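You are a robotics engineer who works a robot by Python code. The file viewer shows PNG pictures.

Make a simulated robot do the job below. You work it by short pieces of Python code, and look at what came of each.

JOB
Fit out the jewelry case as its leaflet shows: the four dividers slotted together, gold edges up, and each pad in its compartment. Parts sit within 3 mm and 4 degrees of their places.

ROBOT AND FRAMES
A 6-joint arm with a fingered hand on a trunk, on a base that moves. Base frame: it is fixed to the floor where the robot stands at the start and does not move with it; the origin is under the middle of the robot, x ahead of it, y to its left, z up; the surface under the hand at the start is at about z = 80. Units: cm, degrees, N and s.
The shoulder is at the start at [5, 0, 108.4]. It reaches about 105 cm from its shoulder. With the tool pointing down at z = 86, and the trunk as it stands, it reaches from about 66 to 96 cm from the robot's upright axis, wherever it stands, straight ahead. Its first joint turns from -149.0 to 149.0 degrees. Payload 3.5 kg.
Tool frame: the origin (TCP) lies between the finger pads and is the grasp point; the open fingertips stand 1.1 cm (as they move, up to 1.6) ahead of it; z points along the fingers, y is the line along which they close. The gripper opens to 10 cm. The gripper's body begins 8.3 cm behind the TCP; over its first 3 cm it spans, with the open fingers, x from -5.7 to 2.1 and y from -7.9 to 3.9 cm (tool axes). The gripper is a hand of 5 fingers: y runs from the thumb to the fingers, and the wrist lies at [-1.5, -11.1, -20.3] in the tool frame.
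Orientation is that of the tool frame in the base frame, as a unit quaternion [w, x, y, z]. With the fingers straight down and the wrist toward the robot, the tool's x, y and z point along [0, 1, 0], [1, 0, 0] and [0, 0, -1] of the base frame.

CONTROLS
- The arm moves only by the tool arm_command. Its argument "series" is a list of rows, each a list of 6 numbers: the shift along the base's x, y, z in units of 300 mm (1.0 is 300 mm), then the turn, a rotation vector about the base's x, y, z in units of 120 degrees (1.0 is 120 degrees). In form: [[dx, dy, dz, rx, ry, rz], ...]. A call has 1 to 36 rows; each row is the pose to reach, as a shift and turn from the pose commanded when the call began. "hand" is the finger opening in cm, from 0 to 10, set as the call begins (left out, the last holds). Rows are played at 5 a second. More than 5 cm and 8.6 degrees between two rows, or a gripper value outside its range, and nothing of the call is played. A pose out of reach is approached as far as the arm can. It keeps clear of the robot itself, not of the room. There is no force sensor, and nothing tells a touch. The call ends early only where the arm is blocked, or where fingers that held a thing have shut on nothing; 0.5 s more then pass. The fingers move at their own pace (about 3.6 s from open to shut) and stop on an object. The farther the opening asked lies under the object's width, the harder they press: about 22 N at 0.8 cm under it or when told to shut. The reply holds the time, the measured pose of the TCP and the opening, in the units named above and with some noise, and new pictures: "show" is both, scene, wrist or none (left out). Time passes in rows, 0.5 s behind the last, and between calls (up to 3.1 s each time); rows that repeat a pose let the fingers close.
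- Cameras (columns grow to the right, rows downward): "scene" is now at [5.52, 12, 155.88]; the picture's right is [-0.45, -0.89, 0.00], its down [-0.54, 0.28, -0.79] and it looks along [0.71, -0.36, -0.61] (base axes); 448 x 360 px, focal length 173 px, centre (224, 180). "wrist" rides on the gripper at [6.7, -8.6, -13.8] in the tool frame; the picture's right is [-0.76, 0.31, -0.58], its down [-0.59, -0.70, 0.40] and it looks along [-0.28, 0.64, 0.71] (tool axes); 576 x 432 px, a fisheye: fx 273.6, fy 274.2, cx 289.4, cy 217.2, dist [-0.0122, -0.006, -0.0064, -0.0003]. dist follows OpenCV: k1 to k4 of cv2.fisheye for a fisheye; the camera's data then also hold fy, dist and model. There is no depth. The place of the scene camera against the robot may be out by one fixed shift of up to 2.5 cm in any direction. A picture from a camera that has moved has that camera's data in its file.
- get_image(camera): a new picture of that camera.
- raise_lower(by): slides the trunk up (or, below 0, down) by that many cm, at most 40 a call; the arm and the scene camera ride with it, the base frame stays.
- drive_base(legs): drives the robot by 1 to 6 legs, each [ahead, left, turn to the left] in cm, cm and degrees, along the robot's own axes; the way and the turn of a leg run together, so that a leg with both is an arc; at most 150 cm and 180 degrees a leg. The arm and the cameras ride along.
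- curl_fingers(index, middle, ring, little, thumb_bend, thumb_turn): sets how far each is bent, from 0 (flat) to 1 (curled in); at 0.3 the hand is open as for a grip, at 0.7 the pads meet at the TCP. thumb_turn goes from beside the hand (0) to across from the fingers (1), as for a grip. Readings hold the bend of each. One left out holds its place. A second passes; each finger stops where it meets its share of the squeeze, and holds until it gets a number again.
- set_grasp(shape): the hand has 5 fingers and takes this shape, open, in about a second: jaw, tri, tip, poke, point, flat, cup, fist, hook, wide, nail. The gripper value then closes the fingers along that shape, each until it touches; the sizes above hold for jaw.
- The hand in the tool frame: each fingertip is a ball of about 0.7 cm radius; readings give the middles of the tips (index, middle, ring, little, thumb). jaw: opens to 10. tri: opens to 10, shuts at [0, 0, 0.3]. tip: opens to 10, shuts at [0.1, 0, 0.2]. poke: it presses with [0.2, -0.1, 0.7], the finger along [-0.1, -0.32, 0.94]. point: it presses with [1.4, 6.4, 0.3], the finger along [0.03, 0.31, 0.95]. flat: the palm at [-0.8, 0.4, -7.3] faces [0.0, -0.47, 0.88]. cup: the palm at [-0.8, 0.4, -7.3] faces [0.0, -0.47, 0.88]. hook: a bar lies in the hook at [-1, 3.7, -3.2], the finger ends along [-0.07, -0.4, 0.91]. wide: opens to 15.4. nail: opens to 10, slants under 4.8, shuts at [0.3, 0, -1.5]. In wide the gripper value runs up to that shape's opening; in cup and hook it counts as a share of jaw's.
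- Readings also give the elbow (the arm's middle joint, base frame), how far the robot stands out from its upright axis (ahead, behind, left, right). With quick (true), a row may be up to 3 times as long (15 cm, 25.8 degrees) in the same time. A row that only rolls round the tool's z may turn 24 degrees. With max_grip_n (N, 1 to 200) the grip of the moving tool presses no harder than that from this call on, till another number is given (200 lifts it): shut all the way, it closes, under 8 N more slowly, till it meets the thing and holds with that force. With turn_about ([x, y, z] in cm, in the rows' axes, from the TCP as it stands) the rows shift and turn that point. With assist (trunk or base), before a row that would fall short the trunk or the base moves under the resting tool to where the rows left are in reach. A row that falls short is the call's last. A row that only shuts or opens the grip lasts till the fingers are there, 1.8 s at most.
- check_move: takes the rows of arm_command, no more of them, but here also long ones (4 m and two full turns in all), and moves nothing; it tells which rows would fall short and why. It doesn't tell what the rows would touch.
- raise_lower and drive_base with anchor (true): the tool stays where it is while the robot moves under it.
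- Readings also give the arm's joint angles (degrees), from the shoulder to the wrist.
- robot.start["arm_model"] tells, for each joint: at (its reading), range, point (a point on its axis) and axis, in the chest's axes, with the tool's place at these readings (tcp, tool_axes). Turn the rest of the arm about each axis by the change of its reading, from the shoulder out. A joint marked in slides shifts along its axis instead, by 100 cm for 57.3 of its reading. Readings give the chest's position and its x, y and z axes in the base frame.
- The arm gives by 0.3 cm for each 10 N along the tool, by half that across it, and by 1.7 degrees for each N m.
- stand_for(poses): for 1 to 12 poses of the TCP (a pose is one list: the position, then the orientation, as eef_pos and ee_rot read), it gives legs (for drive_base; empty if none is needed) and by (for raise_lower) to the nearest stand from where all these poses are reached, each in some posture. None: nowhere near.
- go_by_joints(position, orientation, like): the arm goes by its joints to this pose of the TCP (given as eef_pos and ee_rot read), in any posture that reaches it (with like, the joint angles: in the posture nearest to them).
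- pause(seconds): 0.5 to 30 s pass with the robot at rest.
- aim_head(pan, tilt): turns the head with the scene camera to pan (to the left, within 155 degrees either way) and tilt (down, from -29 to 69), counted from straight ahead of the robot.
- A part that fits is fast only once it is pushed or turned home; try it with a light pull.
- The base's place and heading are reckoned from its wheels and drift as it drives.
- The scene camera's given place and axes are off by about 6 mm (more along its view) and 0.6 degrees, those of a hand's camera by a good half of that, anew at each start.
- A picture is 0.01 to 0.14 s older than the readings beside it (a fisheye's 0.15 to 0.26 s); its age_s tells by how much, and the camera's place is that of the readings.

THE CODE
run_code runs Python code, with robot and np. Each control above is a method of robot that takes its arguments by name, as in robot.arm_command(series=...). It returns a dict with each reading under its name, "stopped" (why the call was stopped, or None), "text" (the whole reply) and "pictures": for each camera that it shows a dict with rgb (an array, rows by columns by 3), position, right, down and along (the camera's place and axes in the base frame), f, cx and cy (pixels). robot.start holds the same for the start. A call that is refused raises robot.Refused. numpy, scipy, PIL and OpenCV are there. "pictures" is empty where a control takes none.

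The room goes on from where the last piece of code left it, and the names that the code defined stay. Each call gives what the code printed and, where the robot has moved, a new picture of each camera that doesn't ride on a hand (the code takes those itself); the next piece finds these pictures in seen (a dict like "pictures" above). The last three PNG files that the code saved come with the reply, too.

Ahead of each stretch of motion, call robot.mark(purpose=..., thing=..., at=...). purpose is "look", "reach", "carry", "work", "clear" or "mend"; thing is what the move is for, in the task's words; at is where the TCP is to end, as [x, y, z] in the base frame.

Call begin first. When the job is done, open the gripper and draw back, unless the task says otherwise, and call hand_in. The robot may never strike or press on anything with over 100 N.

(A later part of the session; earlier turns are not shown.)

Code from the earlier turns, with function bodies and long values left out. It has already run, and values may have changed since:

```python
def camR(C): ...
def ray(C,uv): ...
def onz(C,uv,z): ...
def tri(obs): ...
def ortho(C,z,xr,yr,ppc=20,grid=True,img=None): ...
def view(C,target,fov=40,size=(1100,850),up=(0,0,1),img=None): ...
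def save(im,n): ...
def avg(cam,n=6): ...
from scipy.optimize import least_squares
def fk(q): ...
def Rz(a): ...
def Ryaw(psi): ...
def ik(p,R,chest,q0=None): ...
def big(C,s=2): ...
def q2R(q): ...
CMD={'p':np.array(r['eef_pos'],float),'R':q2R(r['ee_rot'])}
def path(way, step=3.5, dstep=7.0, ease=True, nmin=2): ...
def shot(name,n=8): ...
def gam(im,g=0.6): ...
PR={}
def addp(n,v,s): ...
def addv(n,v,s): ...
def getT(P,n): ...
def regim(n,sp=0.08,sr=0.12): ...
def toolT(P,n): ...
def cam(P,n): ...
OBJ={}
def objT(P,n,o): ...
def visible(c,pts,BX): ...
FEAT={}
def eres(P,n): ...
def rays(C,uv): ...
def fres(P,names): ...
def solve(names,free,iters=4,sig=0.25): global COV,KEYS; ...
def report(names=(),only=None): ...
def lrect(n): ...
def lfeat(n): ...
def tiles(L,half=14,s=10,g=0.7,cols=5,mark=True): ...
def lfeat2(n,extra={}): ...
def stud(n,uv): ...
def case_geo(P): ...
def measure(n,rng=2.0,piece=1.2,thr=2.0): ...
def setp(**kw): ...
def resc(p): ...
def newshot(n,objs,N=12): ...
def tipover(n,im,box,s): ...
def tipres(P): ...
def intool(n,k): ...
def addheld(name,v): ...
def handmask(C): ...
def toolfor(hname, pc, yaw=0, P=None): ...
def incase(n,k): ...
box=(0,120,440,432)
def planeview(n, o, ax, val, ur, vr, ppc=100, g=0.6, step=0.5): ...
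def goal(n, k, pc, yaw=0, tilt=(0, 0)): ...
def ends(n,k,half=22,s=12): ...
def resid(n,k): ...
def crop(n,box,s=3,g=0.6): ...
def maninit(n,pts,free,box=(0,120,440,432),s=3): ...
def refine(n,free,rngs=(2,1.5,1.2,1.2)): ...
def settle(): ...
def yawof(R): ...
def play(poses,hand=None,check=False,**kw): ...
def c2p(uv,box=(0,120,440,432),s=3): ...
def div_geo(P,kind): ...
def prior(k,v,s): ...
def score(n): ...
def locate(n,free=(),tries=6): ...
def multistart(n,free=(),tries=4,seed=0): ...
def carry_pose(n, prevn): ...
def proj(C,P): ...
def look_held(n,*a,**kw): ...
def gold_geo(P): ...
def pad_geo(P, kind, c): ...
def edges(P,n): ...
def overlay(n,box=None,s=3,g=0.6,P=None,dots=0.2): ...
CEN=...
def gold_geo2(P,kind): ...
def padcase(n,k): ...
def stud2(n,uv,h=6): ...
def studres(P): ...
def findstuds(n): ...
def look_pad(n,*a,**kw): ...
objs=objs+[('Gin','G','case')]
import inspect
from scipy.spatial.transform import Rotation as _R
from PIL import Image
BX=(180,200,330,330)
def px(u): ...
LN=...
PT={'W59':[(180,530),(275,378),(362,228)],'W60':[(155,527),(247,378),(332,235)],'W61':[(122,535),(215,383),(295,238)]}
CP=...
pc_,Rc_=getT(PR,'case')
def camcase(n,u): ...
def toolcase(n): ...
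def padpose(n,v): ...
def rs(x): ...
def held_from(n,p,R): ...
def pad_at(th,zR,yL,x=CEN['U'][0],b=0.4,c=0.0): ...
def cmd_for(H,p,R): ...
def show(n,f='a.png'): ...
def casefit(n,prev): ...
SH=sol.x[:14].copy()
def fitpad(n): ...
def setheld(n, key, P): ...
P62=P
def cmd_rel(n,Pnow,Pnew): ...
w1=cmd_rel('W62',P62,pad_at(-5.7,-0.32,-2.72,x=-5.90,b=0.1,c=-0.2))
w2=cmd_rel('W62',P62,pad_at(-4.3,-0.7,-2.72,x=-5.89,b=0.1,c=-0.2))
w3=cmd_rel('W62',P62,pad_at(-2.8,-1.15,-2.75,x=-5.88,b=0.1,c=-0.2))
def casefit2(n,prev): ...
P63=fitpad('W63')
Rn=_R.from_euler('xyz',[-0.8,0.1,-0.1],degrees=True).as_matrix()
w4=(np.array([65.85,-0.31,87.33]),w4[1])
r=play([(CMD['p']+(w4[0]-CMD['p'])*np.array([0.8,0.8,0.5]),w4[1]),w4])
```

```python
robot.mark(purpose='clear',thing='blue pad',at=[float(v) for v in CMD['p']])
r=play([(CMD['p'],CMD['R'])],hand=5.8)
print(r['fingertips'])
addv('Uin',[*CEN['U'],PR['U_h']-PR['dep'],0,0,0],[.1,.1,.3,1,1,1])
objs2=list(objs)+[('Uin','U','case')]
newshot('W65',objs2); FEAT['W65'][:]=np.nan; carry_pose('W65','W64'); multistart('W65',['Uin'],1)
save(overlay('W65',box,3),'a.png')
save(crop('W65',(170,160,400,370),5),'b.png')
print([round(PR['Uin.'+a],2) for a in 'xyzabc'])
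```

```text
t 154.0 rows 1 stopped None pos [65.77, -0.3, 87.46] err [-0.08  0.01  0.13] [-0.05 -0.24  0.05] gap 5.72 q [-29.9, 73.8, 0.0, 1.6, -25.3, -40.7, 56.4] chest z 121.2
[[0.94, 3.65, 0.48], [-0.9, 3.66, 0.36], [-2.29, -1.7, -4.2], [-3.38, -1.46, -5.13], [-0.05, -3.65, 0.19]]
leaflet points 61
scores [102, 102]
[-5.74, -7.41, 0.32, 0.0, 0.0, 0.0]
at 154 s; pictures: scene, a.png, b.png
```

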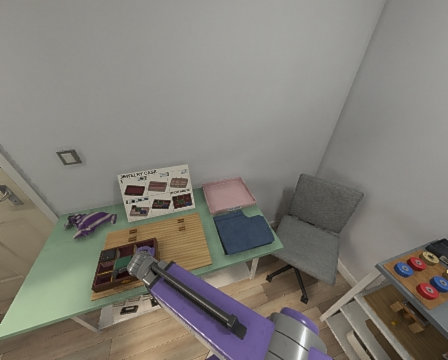

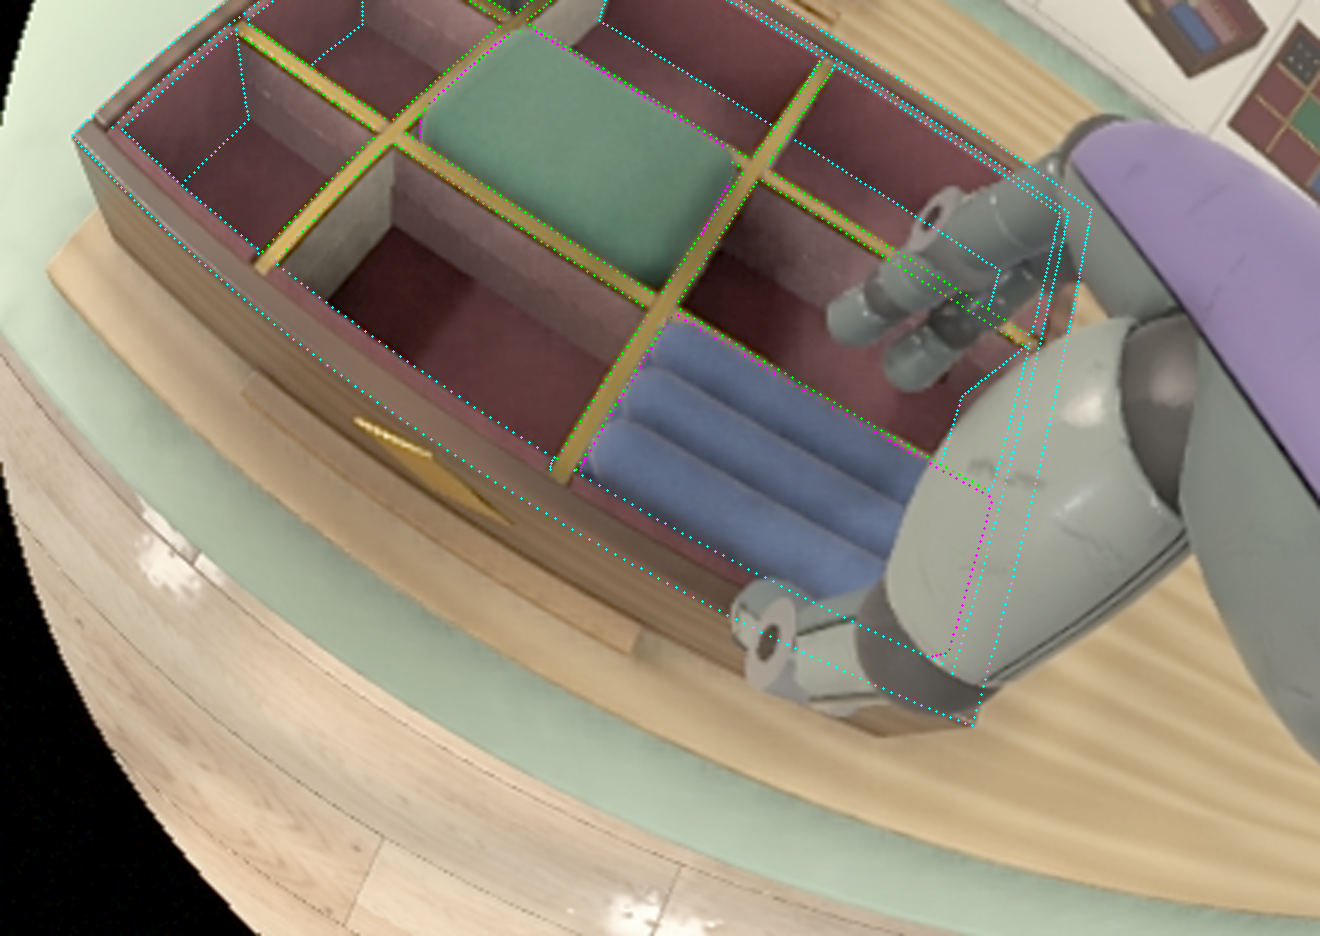

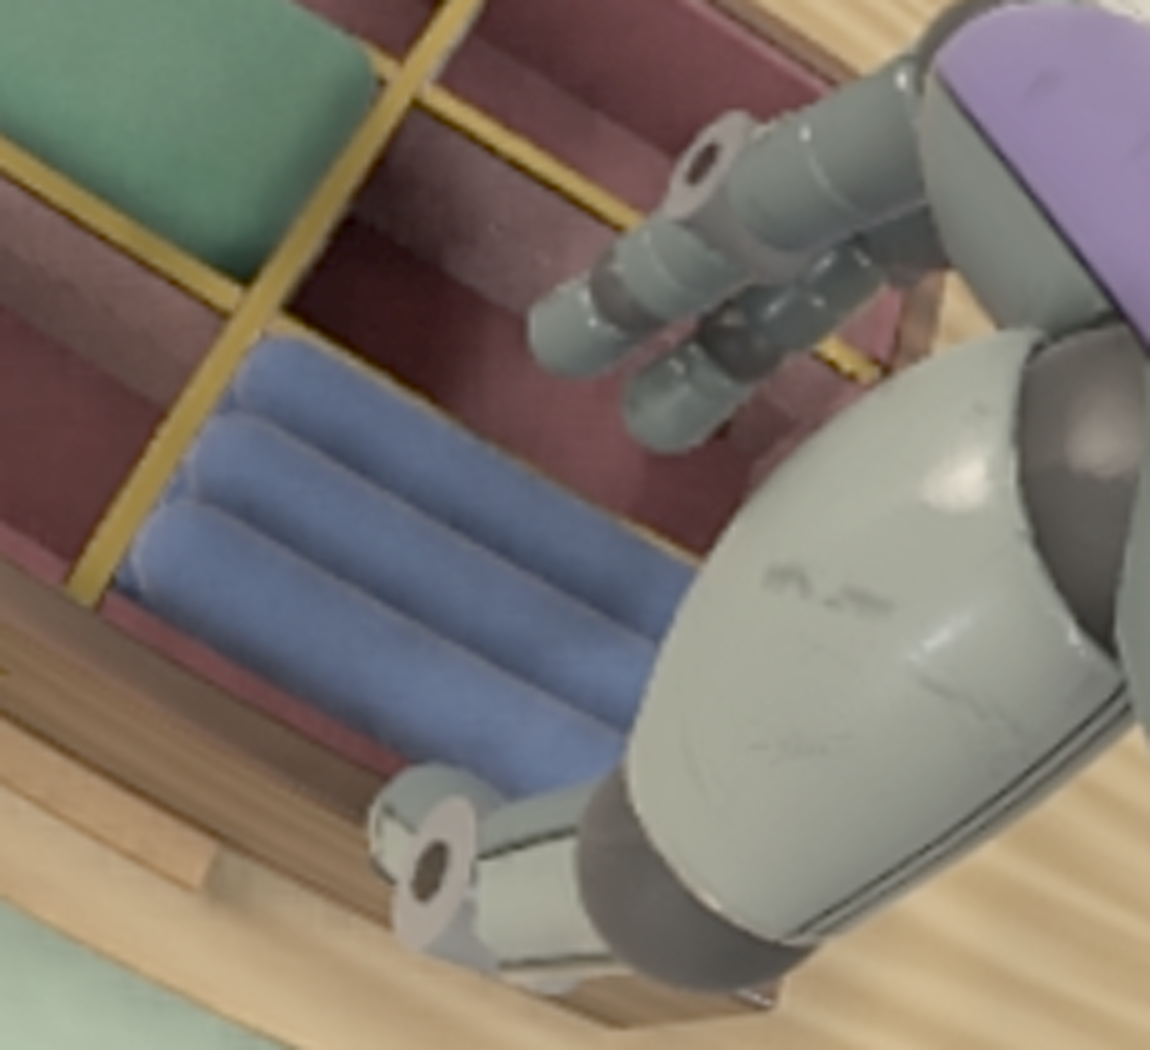

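```python
def cv(u):
    p=c2p(u,(170,160,400,370),5); return ((p[0]-BX[0]+0.5)*8-0.5,(p[1]-BX[1]+0.5)*8-0.5)
LN['W65']=[[cv(u) for u in L] for L in [[(305,345),(500,453),(695,568)],[(270,422),(460,530),(655,641)],[(220,512),(420,622),(620,733)]]]
CP['W65']=[(0,cv((275,335))),(1,cv((238,413))),(2,cv((185,503))),(2,cv((135,555))),(1,cv((193,462))),(0,cv((235,385)))]
def fitseat(n):
    rr,zc,sp,x0,ye=SH[:5]
    def f(v):
        p=v[:3]; R=_R.from_euler('xyz',v[3:],degrees=True).as_matrix(); out=[]
        for j,L in enumerate(LN[n]):
            for u in L:
                o,d=camcase(n,u); o=R.T@(o-p); d=R.T@d
                c=np.array([x0+sp*(1-j),0,zc]); nn=np.cross(d,[0,1,0]); nn/=np.linalg.norm(nn)
                out.append((abs((o-c)@nn)-rr)/0.03)
        for j,u in CP[n]:
            o,d=camcase(n,u); o=R.T@(o-p); d=R.T@d
            out.append((np.linalg.norm(np.cross(np.array([x0+sp*(1-j),ye,zc])-o,d))-rr)/0.05)
        return np.r_[out,(v[0]-CEN['U'][0])/.07,(v[1]-CEN['U'][1])/.1,v[3]/5,v[4]/1,v[5]/.7]
    s=least_squares(f,np.array([*CEN['U'],0.32,0,0,0])); print(n,round(s.cost,1),np.round(s.x,2),'seated top',round(PR['U_h']-PR['dep'],2))
fitseat('W65')
print(CMD['p'],CMD['R'])
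for tgt in ([70,-1,101],[68,-2,102]):
    ps=path([(CMD['p']+np.array([0,0,3.0]),CMD['R']),(np.array(tgt,float),Ryaw(-9.3))])
    print(len(ps)); print(play(ps,check=True))
```

```text
W65 10.5 [-5.71 -7.32  0.43 -0.26  1.1   0.17] seated top 0.32
[65.85 -0.31 87.33] [[ 0.16  0.99  0.04]
 [ 0.97 -0.16  0.16]
 [ 0.17  0.01 -0.99]]
6
{'stopped': None, 'text': 'every row is in reach\nfingertips at the last pose, as now bent (base frame): [[73.6, -0.6, 100.6], [73.3, -2.4, 100.6], [67.9, -3.0, 105.2], [67.9, -4.1, 106.1], [66.3, -0.3, 100.7]]', 'every row is in reach': '', 'fingertips at the last pose, as now bent (base frame)': [[73.6, -0.6, 100.6], [73.3, -2.4, 100.6], [67.9, -3.0, 105.2], [67.9, -4.1, 106.1], [66.3, -0.3, 100.7]], 'pictures': {}}
6
{'stopped': None, 'text': 'every row is in reach\nfingertips at the last pose, as now bent (base frame): [[71.6, -1.6, 101.6], [71.3, -3.4, 101.6], [65.9, -4.0, 106.2], [65.9, -5.1, 107.1], [64.3, -1.3, 101.7]]', 'every row is in reach': '', 'fingertips at the last pose, as now bent (base frame)': [[71.6, -1.6, 101.6], [71.3, -3.4, 101.6], [65.9, -4.0, 106.2], [65.9, -5.1, 107.1], [64.3, -1.3, 101.7]], 'pictures': {}}
at 154 s; pictures: scene
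```

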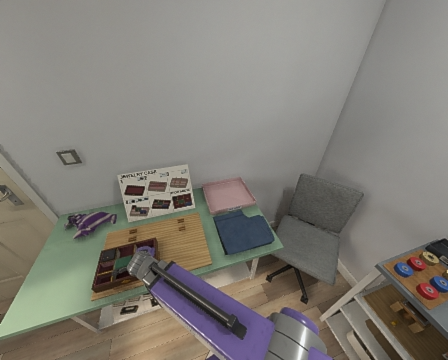

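```python
print(CMD['p'])
tgt=np.array([70.,-1.,102.])
robot.mark(purpose='clear',thing='jewelry case',at=[float(v) for v in tgt])
r=play(path([(CMD['p']+np.array([0,0,3.0]),CMD['R']),(tgt,Ryaw(-9.3))]),hand=9)
newshot('W66',objs2)
save(crop('W66',(0,0,576,432),2.4) if False else crop('W66',(0,0,576,432),2),'a.png')
FEAT['W66'][:]=np.nan; carry_pose('W66','W65'); multistart('W66',[],2)
save(overlay('W66',box,3),'b.png')
```

```text
[65.85 -0.31 87.33]
t 155.7 rows 6 stopped None pos [69.86, -0.9, 102.1] err [-0.14  0.1   0.1 ] [0.34 0.14 0.22] gap 9.16 q [-29.6, 91.3, 0.0, 3.7, -24.6, -63.0, 44.4] chest z 121.2
leaflet points 50
scores [154, 154, 154]
at 156 s; pictures: scene, a.png, b.png
```

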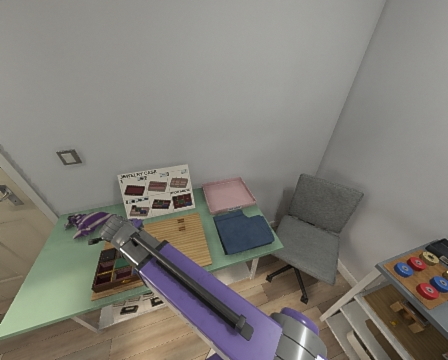

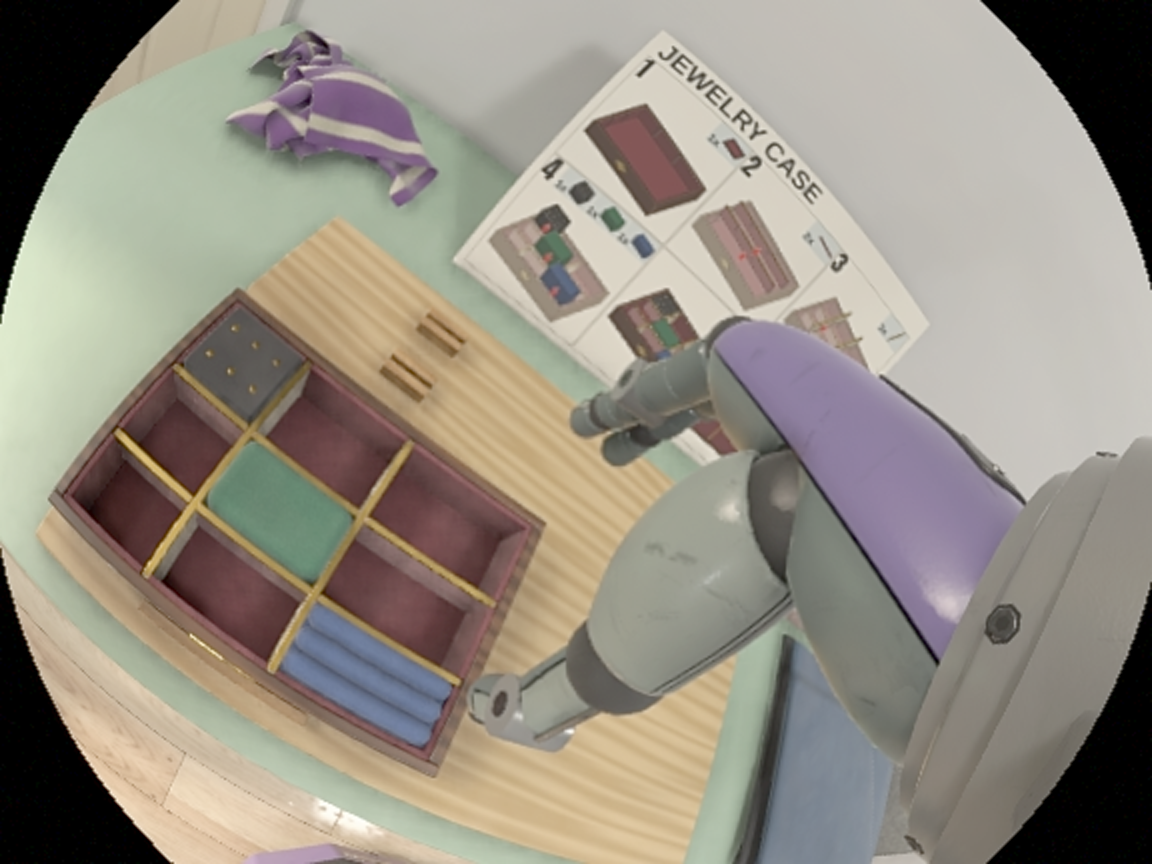

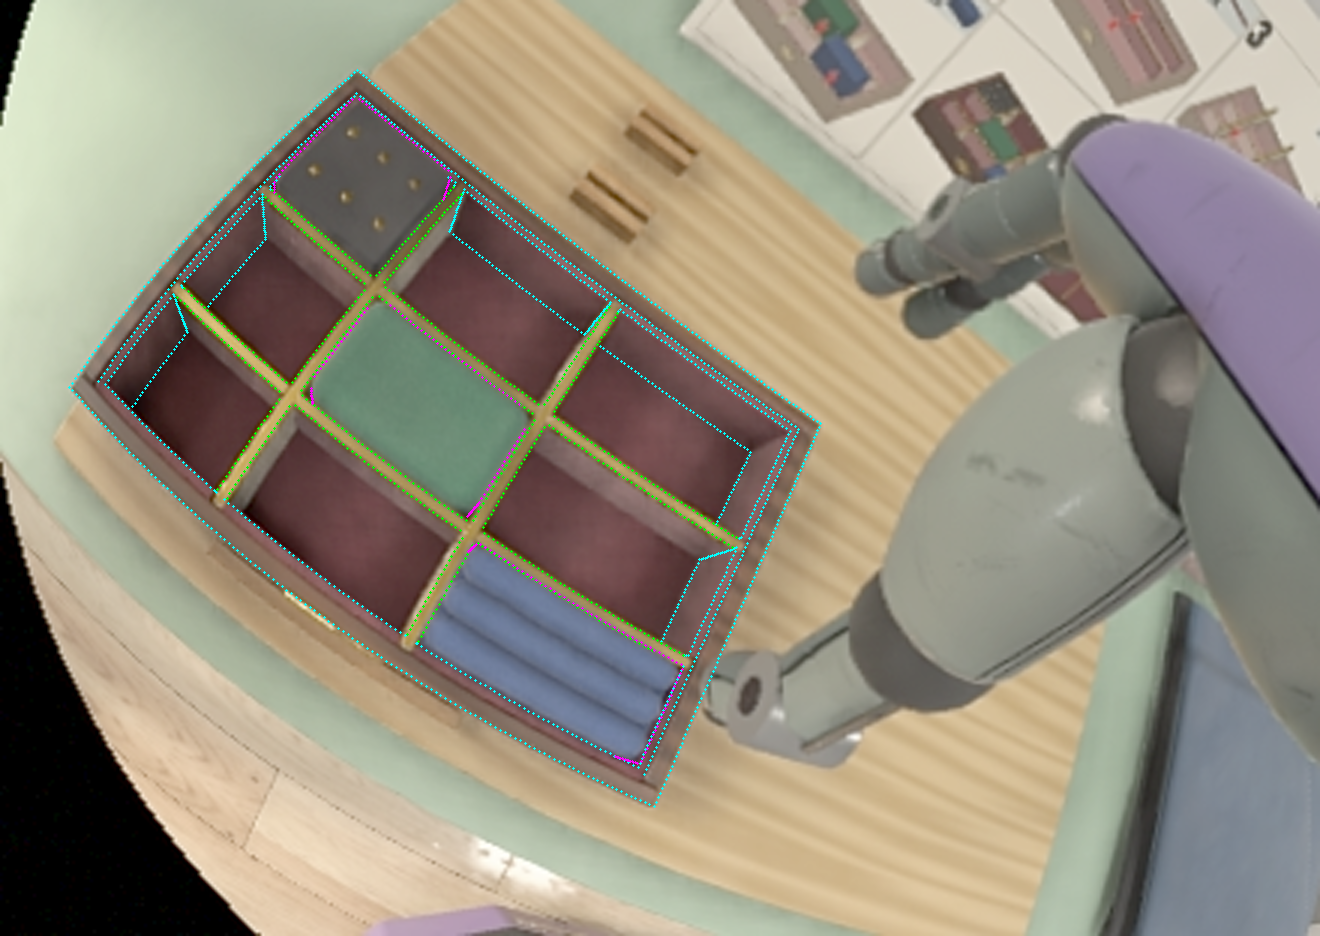

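```python
keys=['gA','gB','gC','gD','Kin','Gin','Uin']
for _ in range(3):
    for n in ('W65','W66'): measure(n) if len(inspect.signature(measure).parameters)==1 or True else None
    try: solve(['W65','W66'],['W65','W66']+keys)
    except Exception as e: print('ERR',e); break
for k in keys+['W66']: print(k,[round(float(PR[k+'.'+a]),2) for a in 'xyzabc'])
print({k:np.round(v,2) for k,v in CEN.items()},{k:round(PR[k+'_h']-PR['dep'],2) for k in 'KGU'},'divider top',round(PR['dh']-PR['dep'],2))
save(crop('W66',(15,135,285,395),4),'a.png')
save(crop('W66',(220,10,470,200),5),'b.png')
s0=robot.start['pictures']['scene']['rgb']; s1=seen['scene']['rgb']
Image.fromarray(np.hstack([s0,s1])).resize((1792,720),Image.BICUBIC).save('c.png')
```

```text
gA [2.27, 0.0, -0.63, -0.03, 0.35, 0.07]
gB [-3.24, 0.0, -0.63, 0.01, -0.38, 180.05]
gC [0.0, 5.77, -0.59, -0.01, 0.3, 90.16]
gD [0.0, -2.59, -0.59, 0.0, -0.05, -90.04]
Kin [5.34, 9.31, 0.51, -2.37, -2.2, -1.49]
Gin [-0.46, 1.58, 0.63, 0.8, 1.56, 0.37]
Uin [-5.69, -7.33, 0.32, 1.8, -3.21, 0.17]
W66 [-0.08, -0.02, -0.05, 0.05, 0.09, 0.03]
{'K': array([5.21, 9.  ]), 'G': array([-0.53,  1.58]), 'U': array([-5.74, -7.41])} {'K': np.float64(0.54), 'G': np.float64(0.55), 'U': np.float64(0.32)} divider top -0.58
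at 156 s; pictures: a.png, b.png, c.png
```

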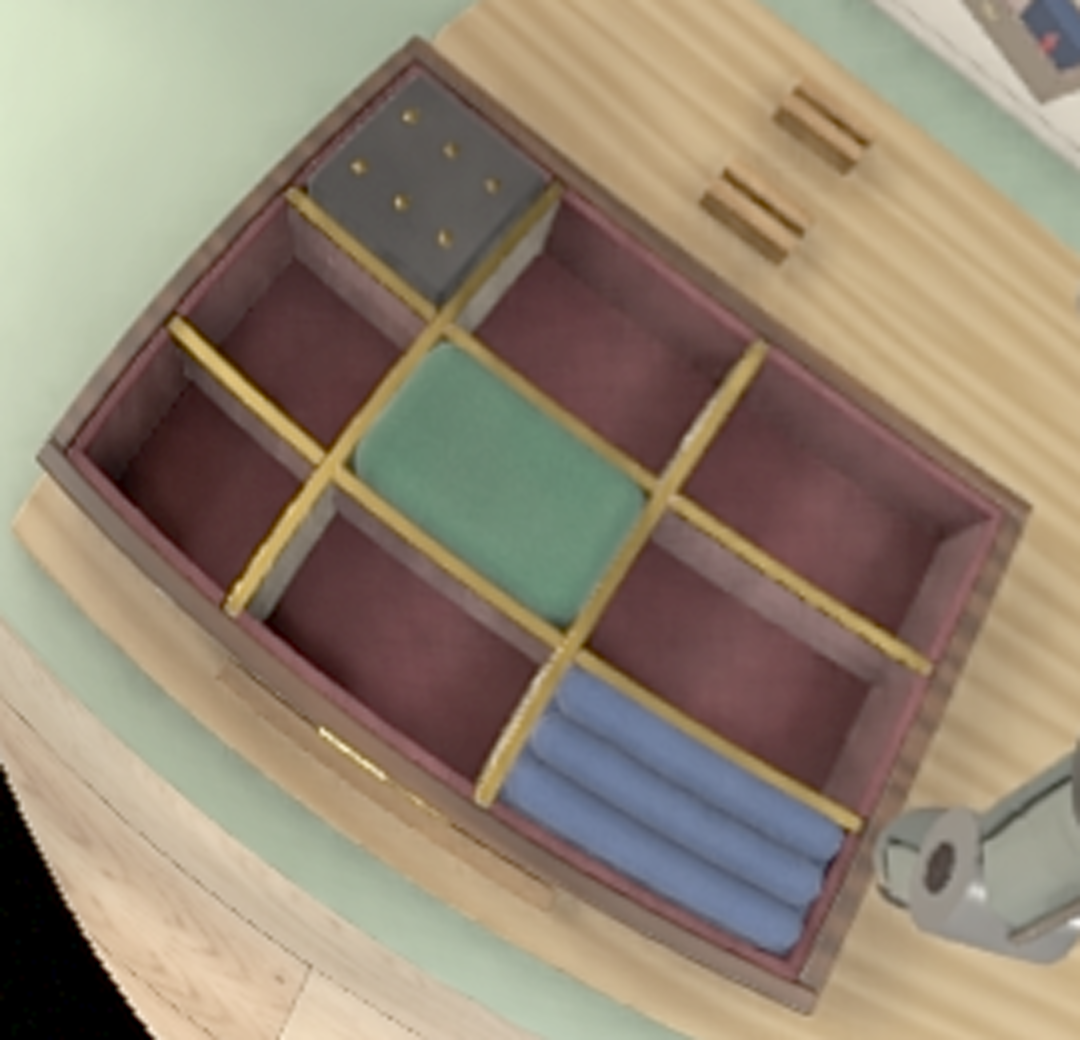

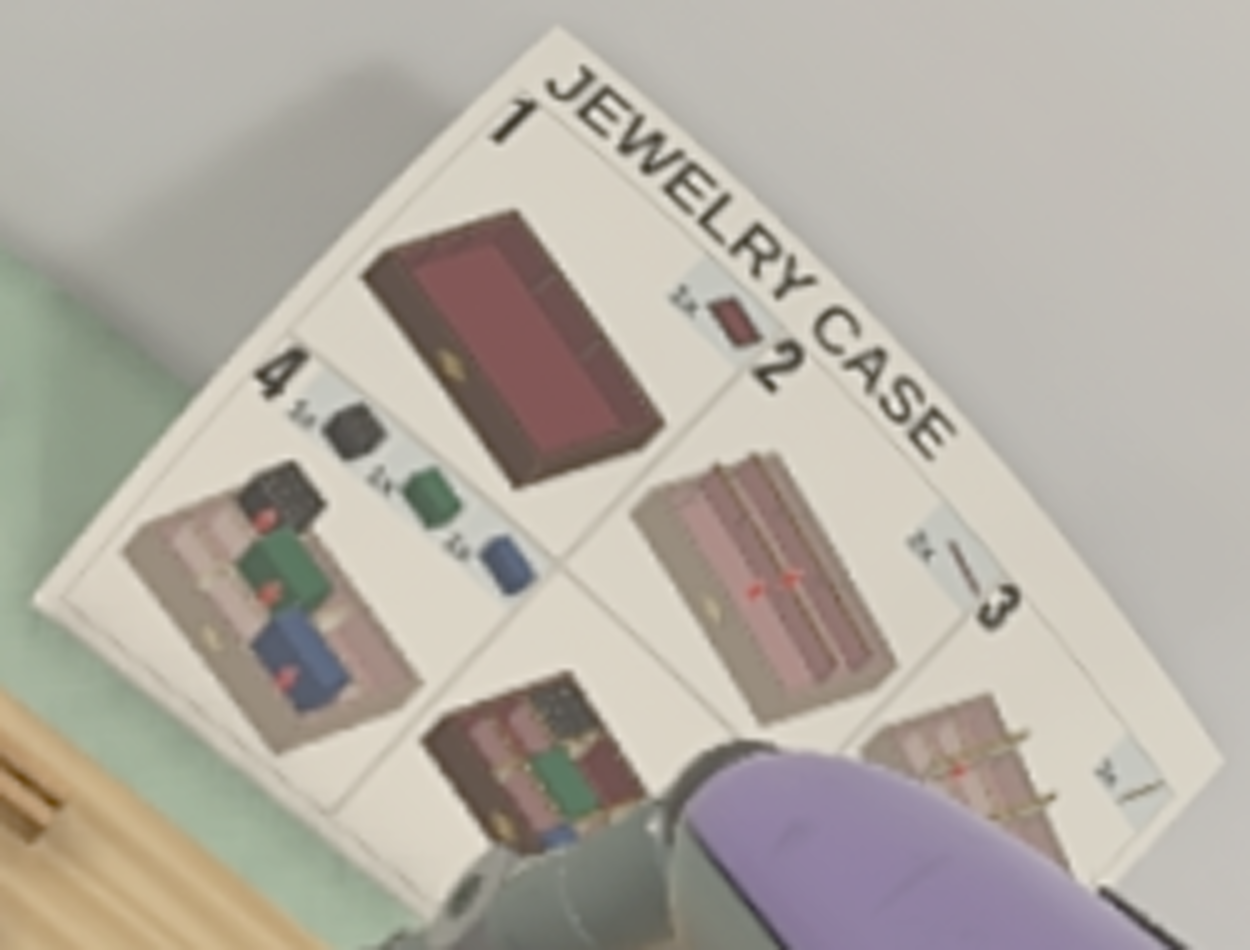

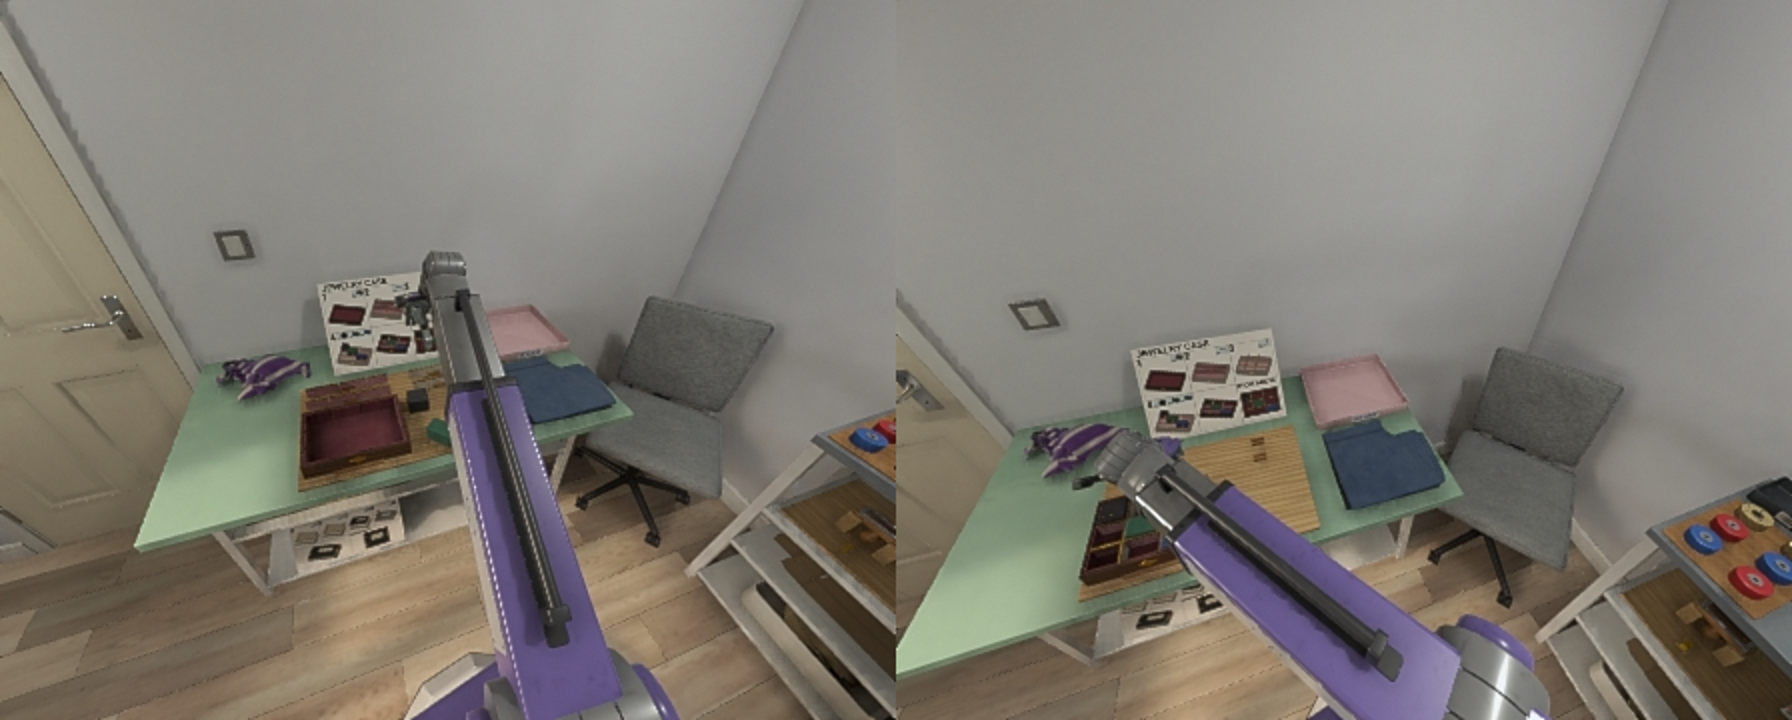

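```python
B2=(15,135,285,395)
st=[(409,116),(451,151),(492,186),(359,167),(402,203),(445,239)]
C_=cam(PR,'W66'); o=Rc_.T@(np.array(C_['position'])-pc_)
for z in (0.55,0.7):
    Q=[]
    for u in st:
        d=Rc_.T@np.array(ray(C_,c2p(u,B2,4))); Q.append(o+d*(z-o[2])/d[2])
    Q=np.array(Q); v=(Q[0]+Q[3]-Q[2]-Q[5])/2
    print(z,'centre',np.round(Q.mean(0),2),'off',np.round(Q.mean(0)[:2]-CEN['K'],2),'yaw',round(np.degrees(np.arctan2(-v[0],v[1])),1))
```

```text
0.55 centre [5.18 8.96 0.55] off [-0.03 -0.04] yaw 0.1
0.7 centre [5.1  8.91 0.7 ] off [-0.11 -0.09] yaw 0.1
at 156 s; pictures: none, as the robot has not moved
```

Request:
hand_in()

```text
Handed in.
```

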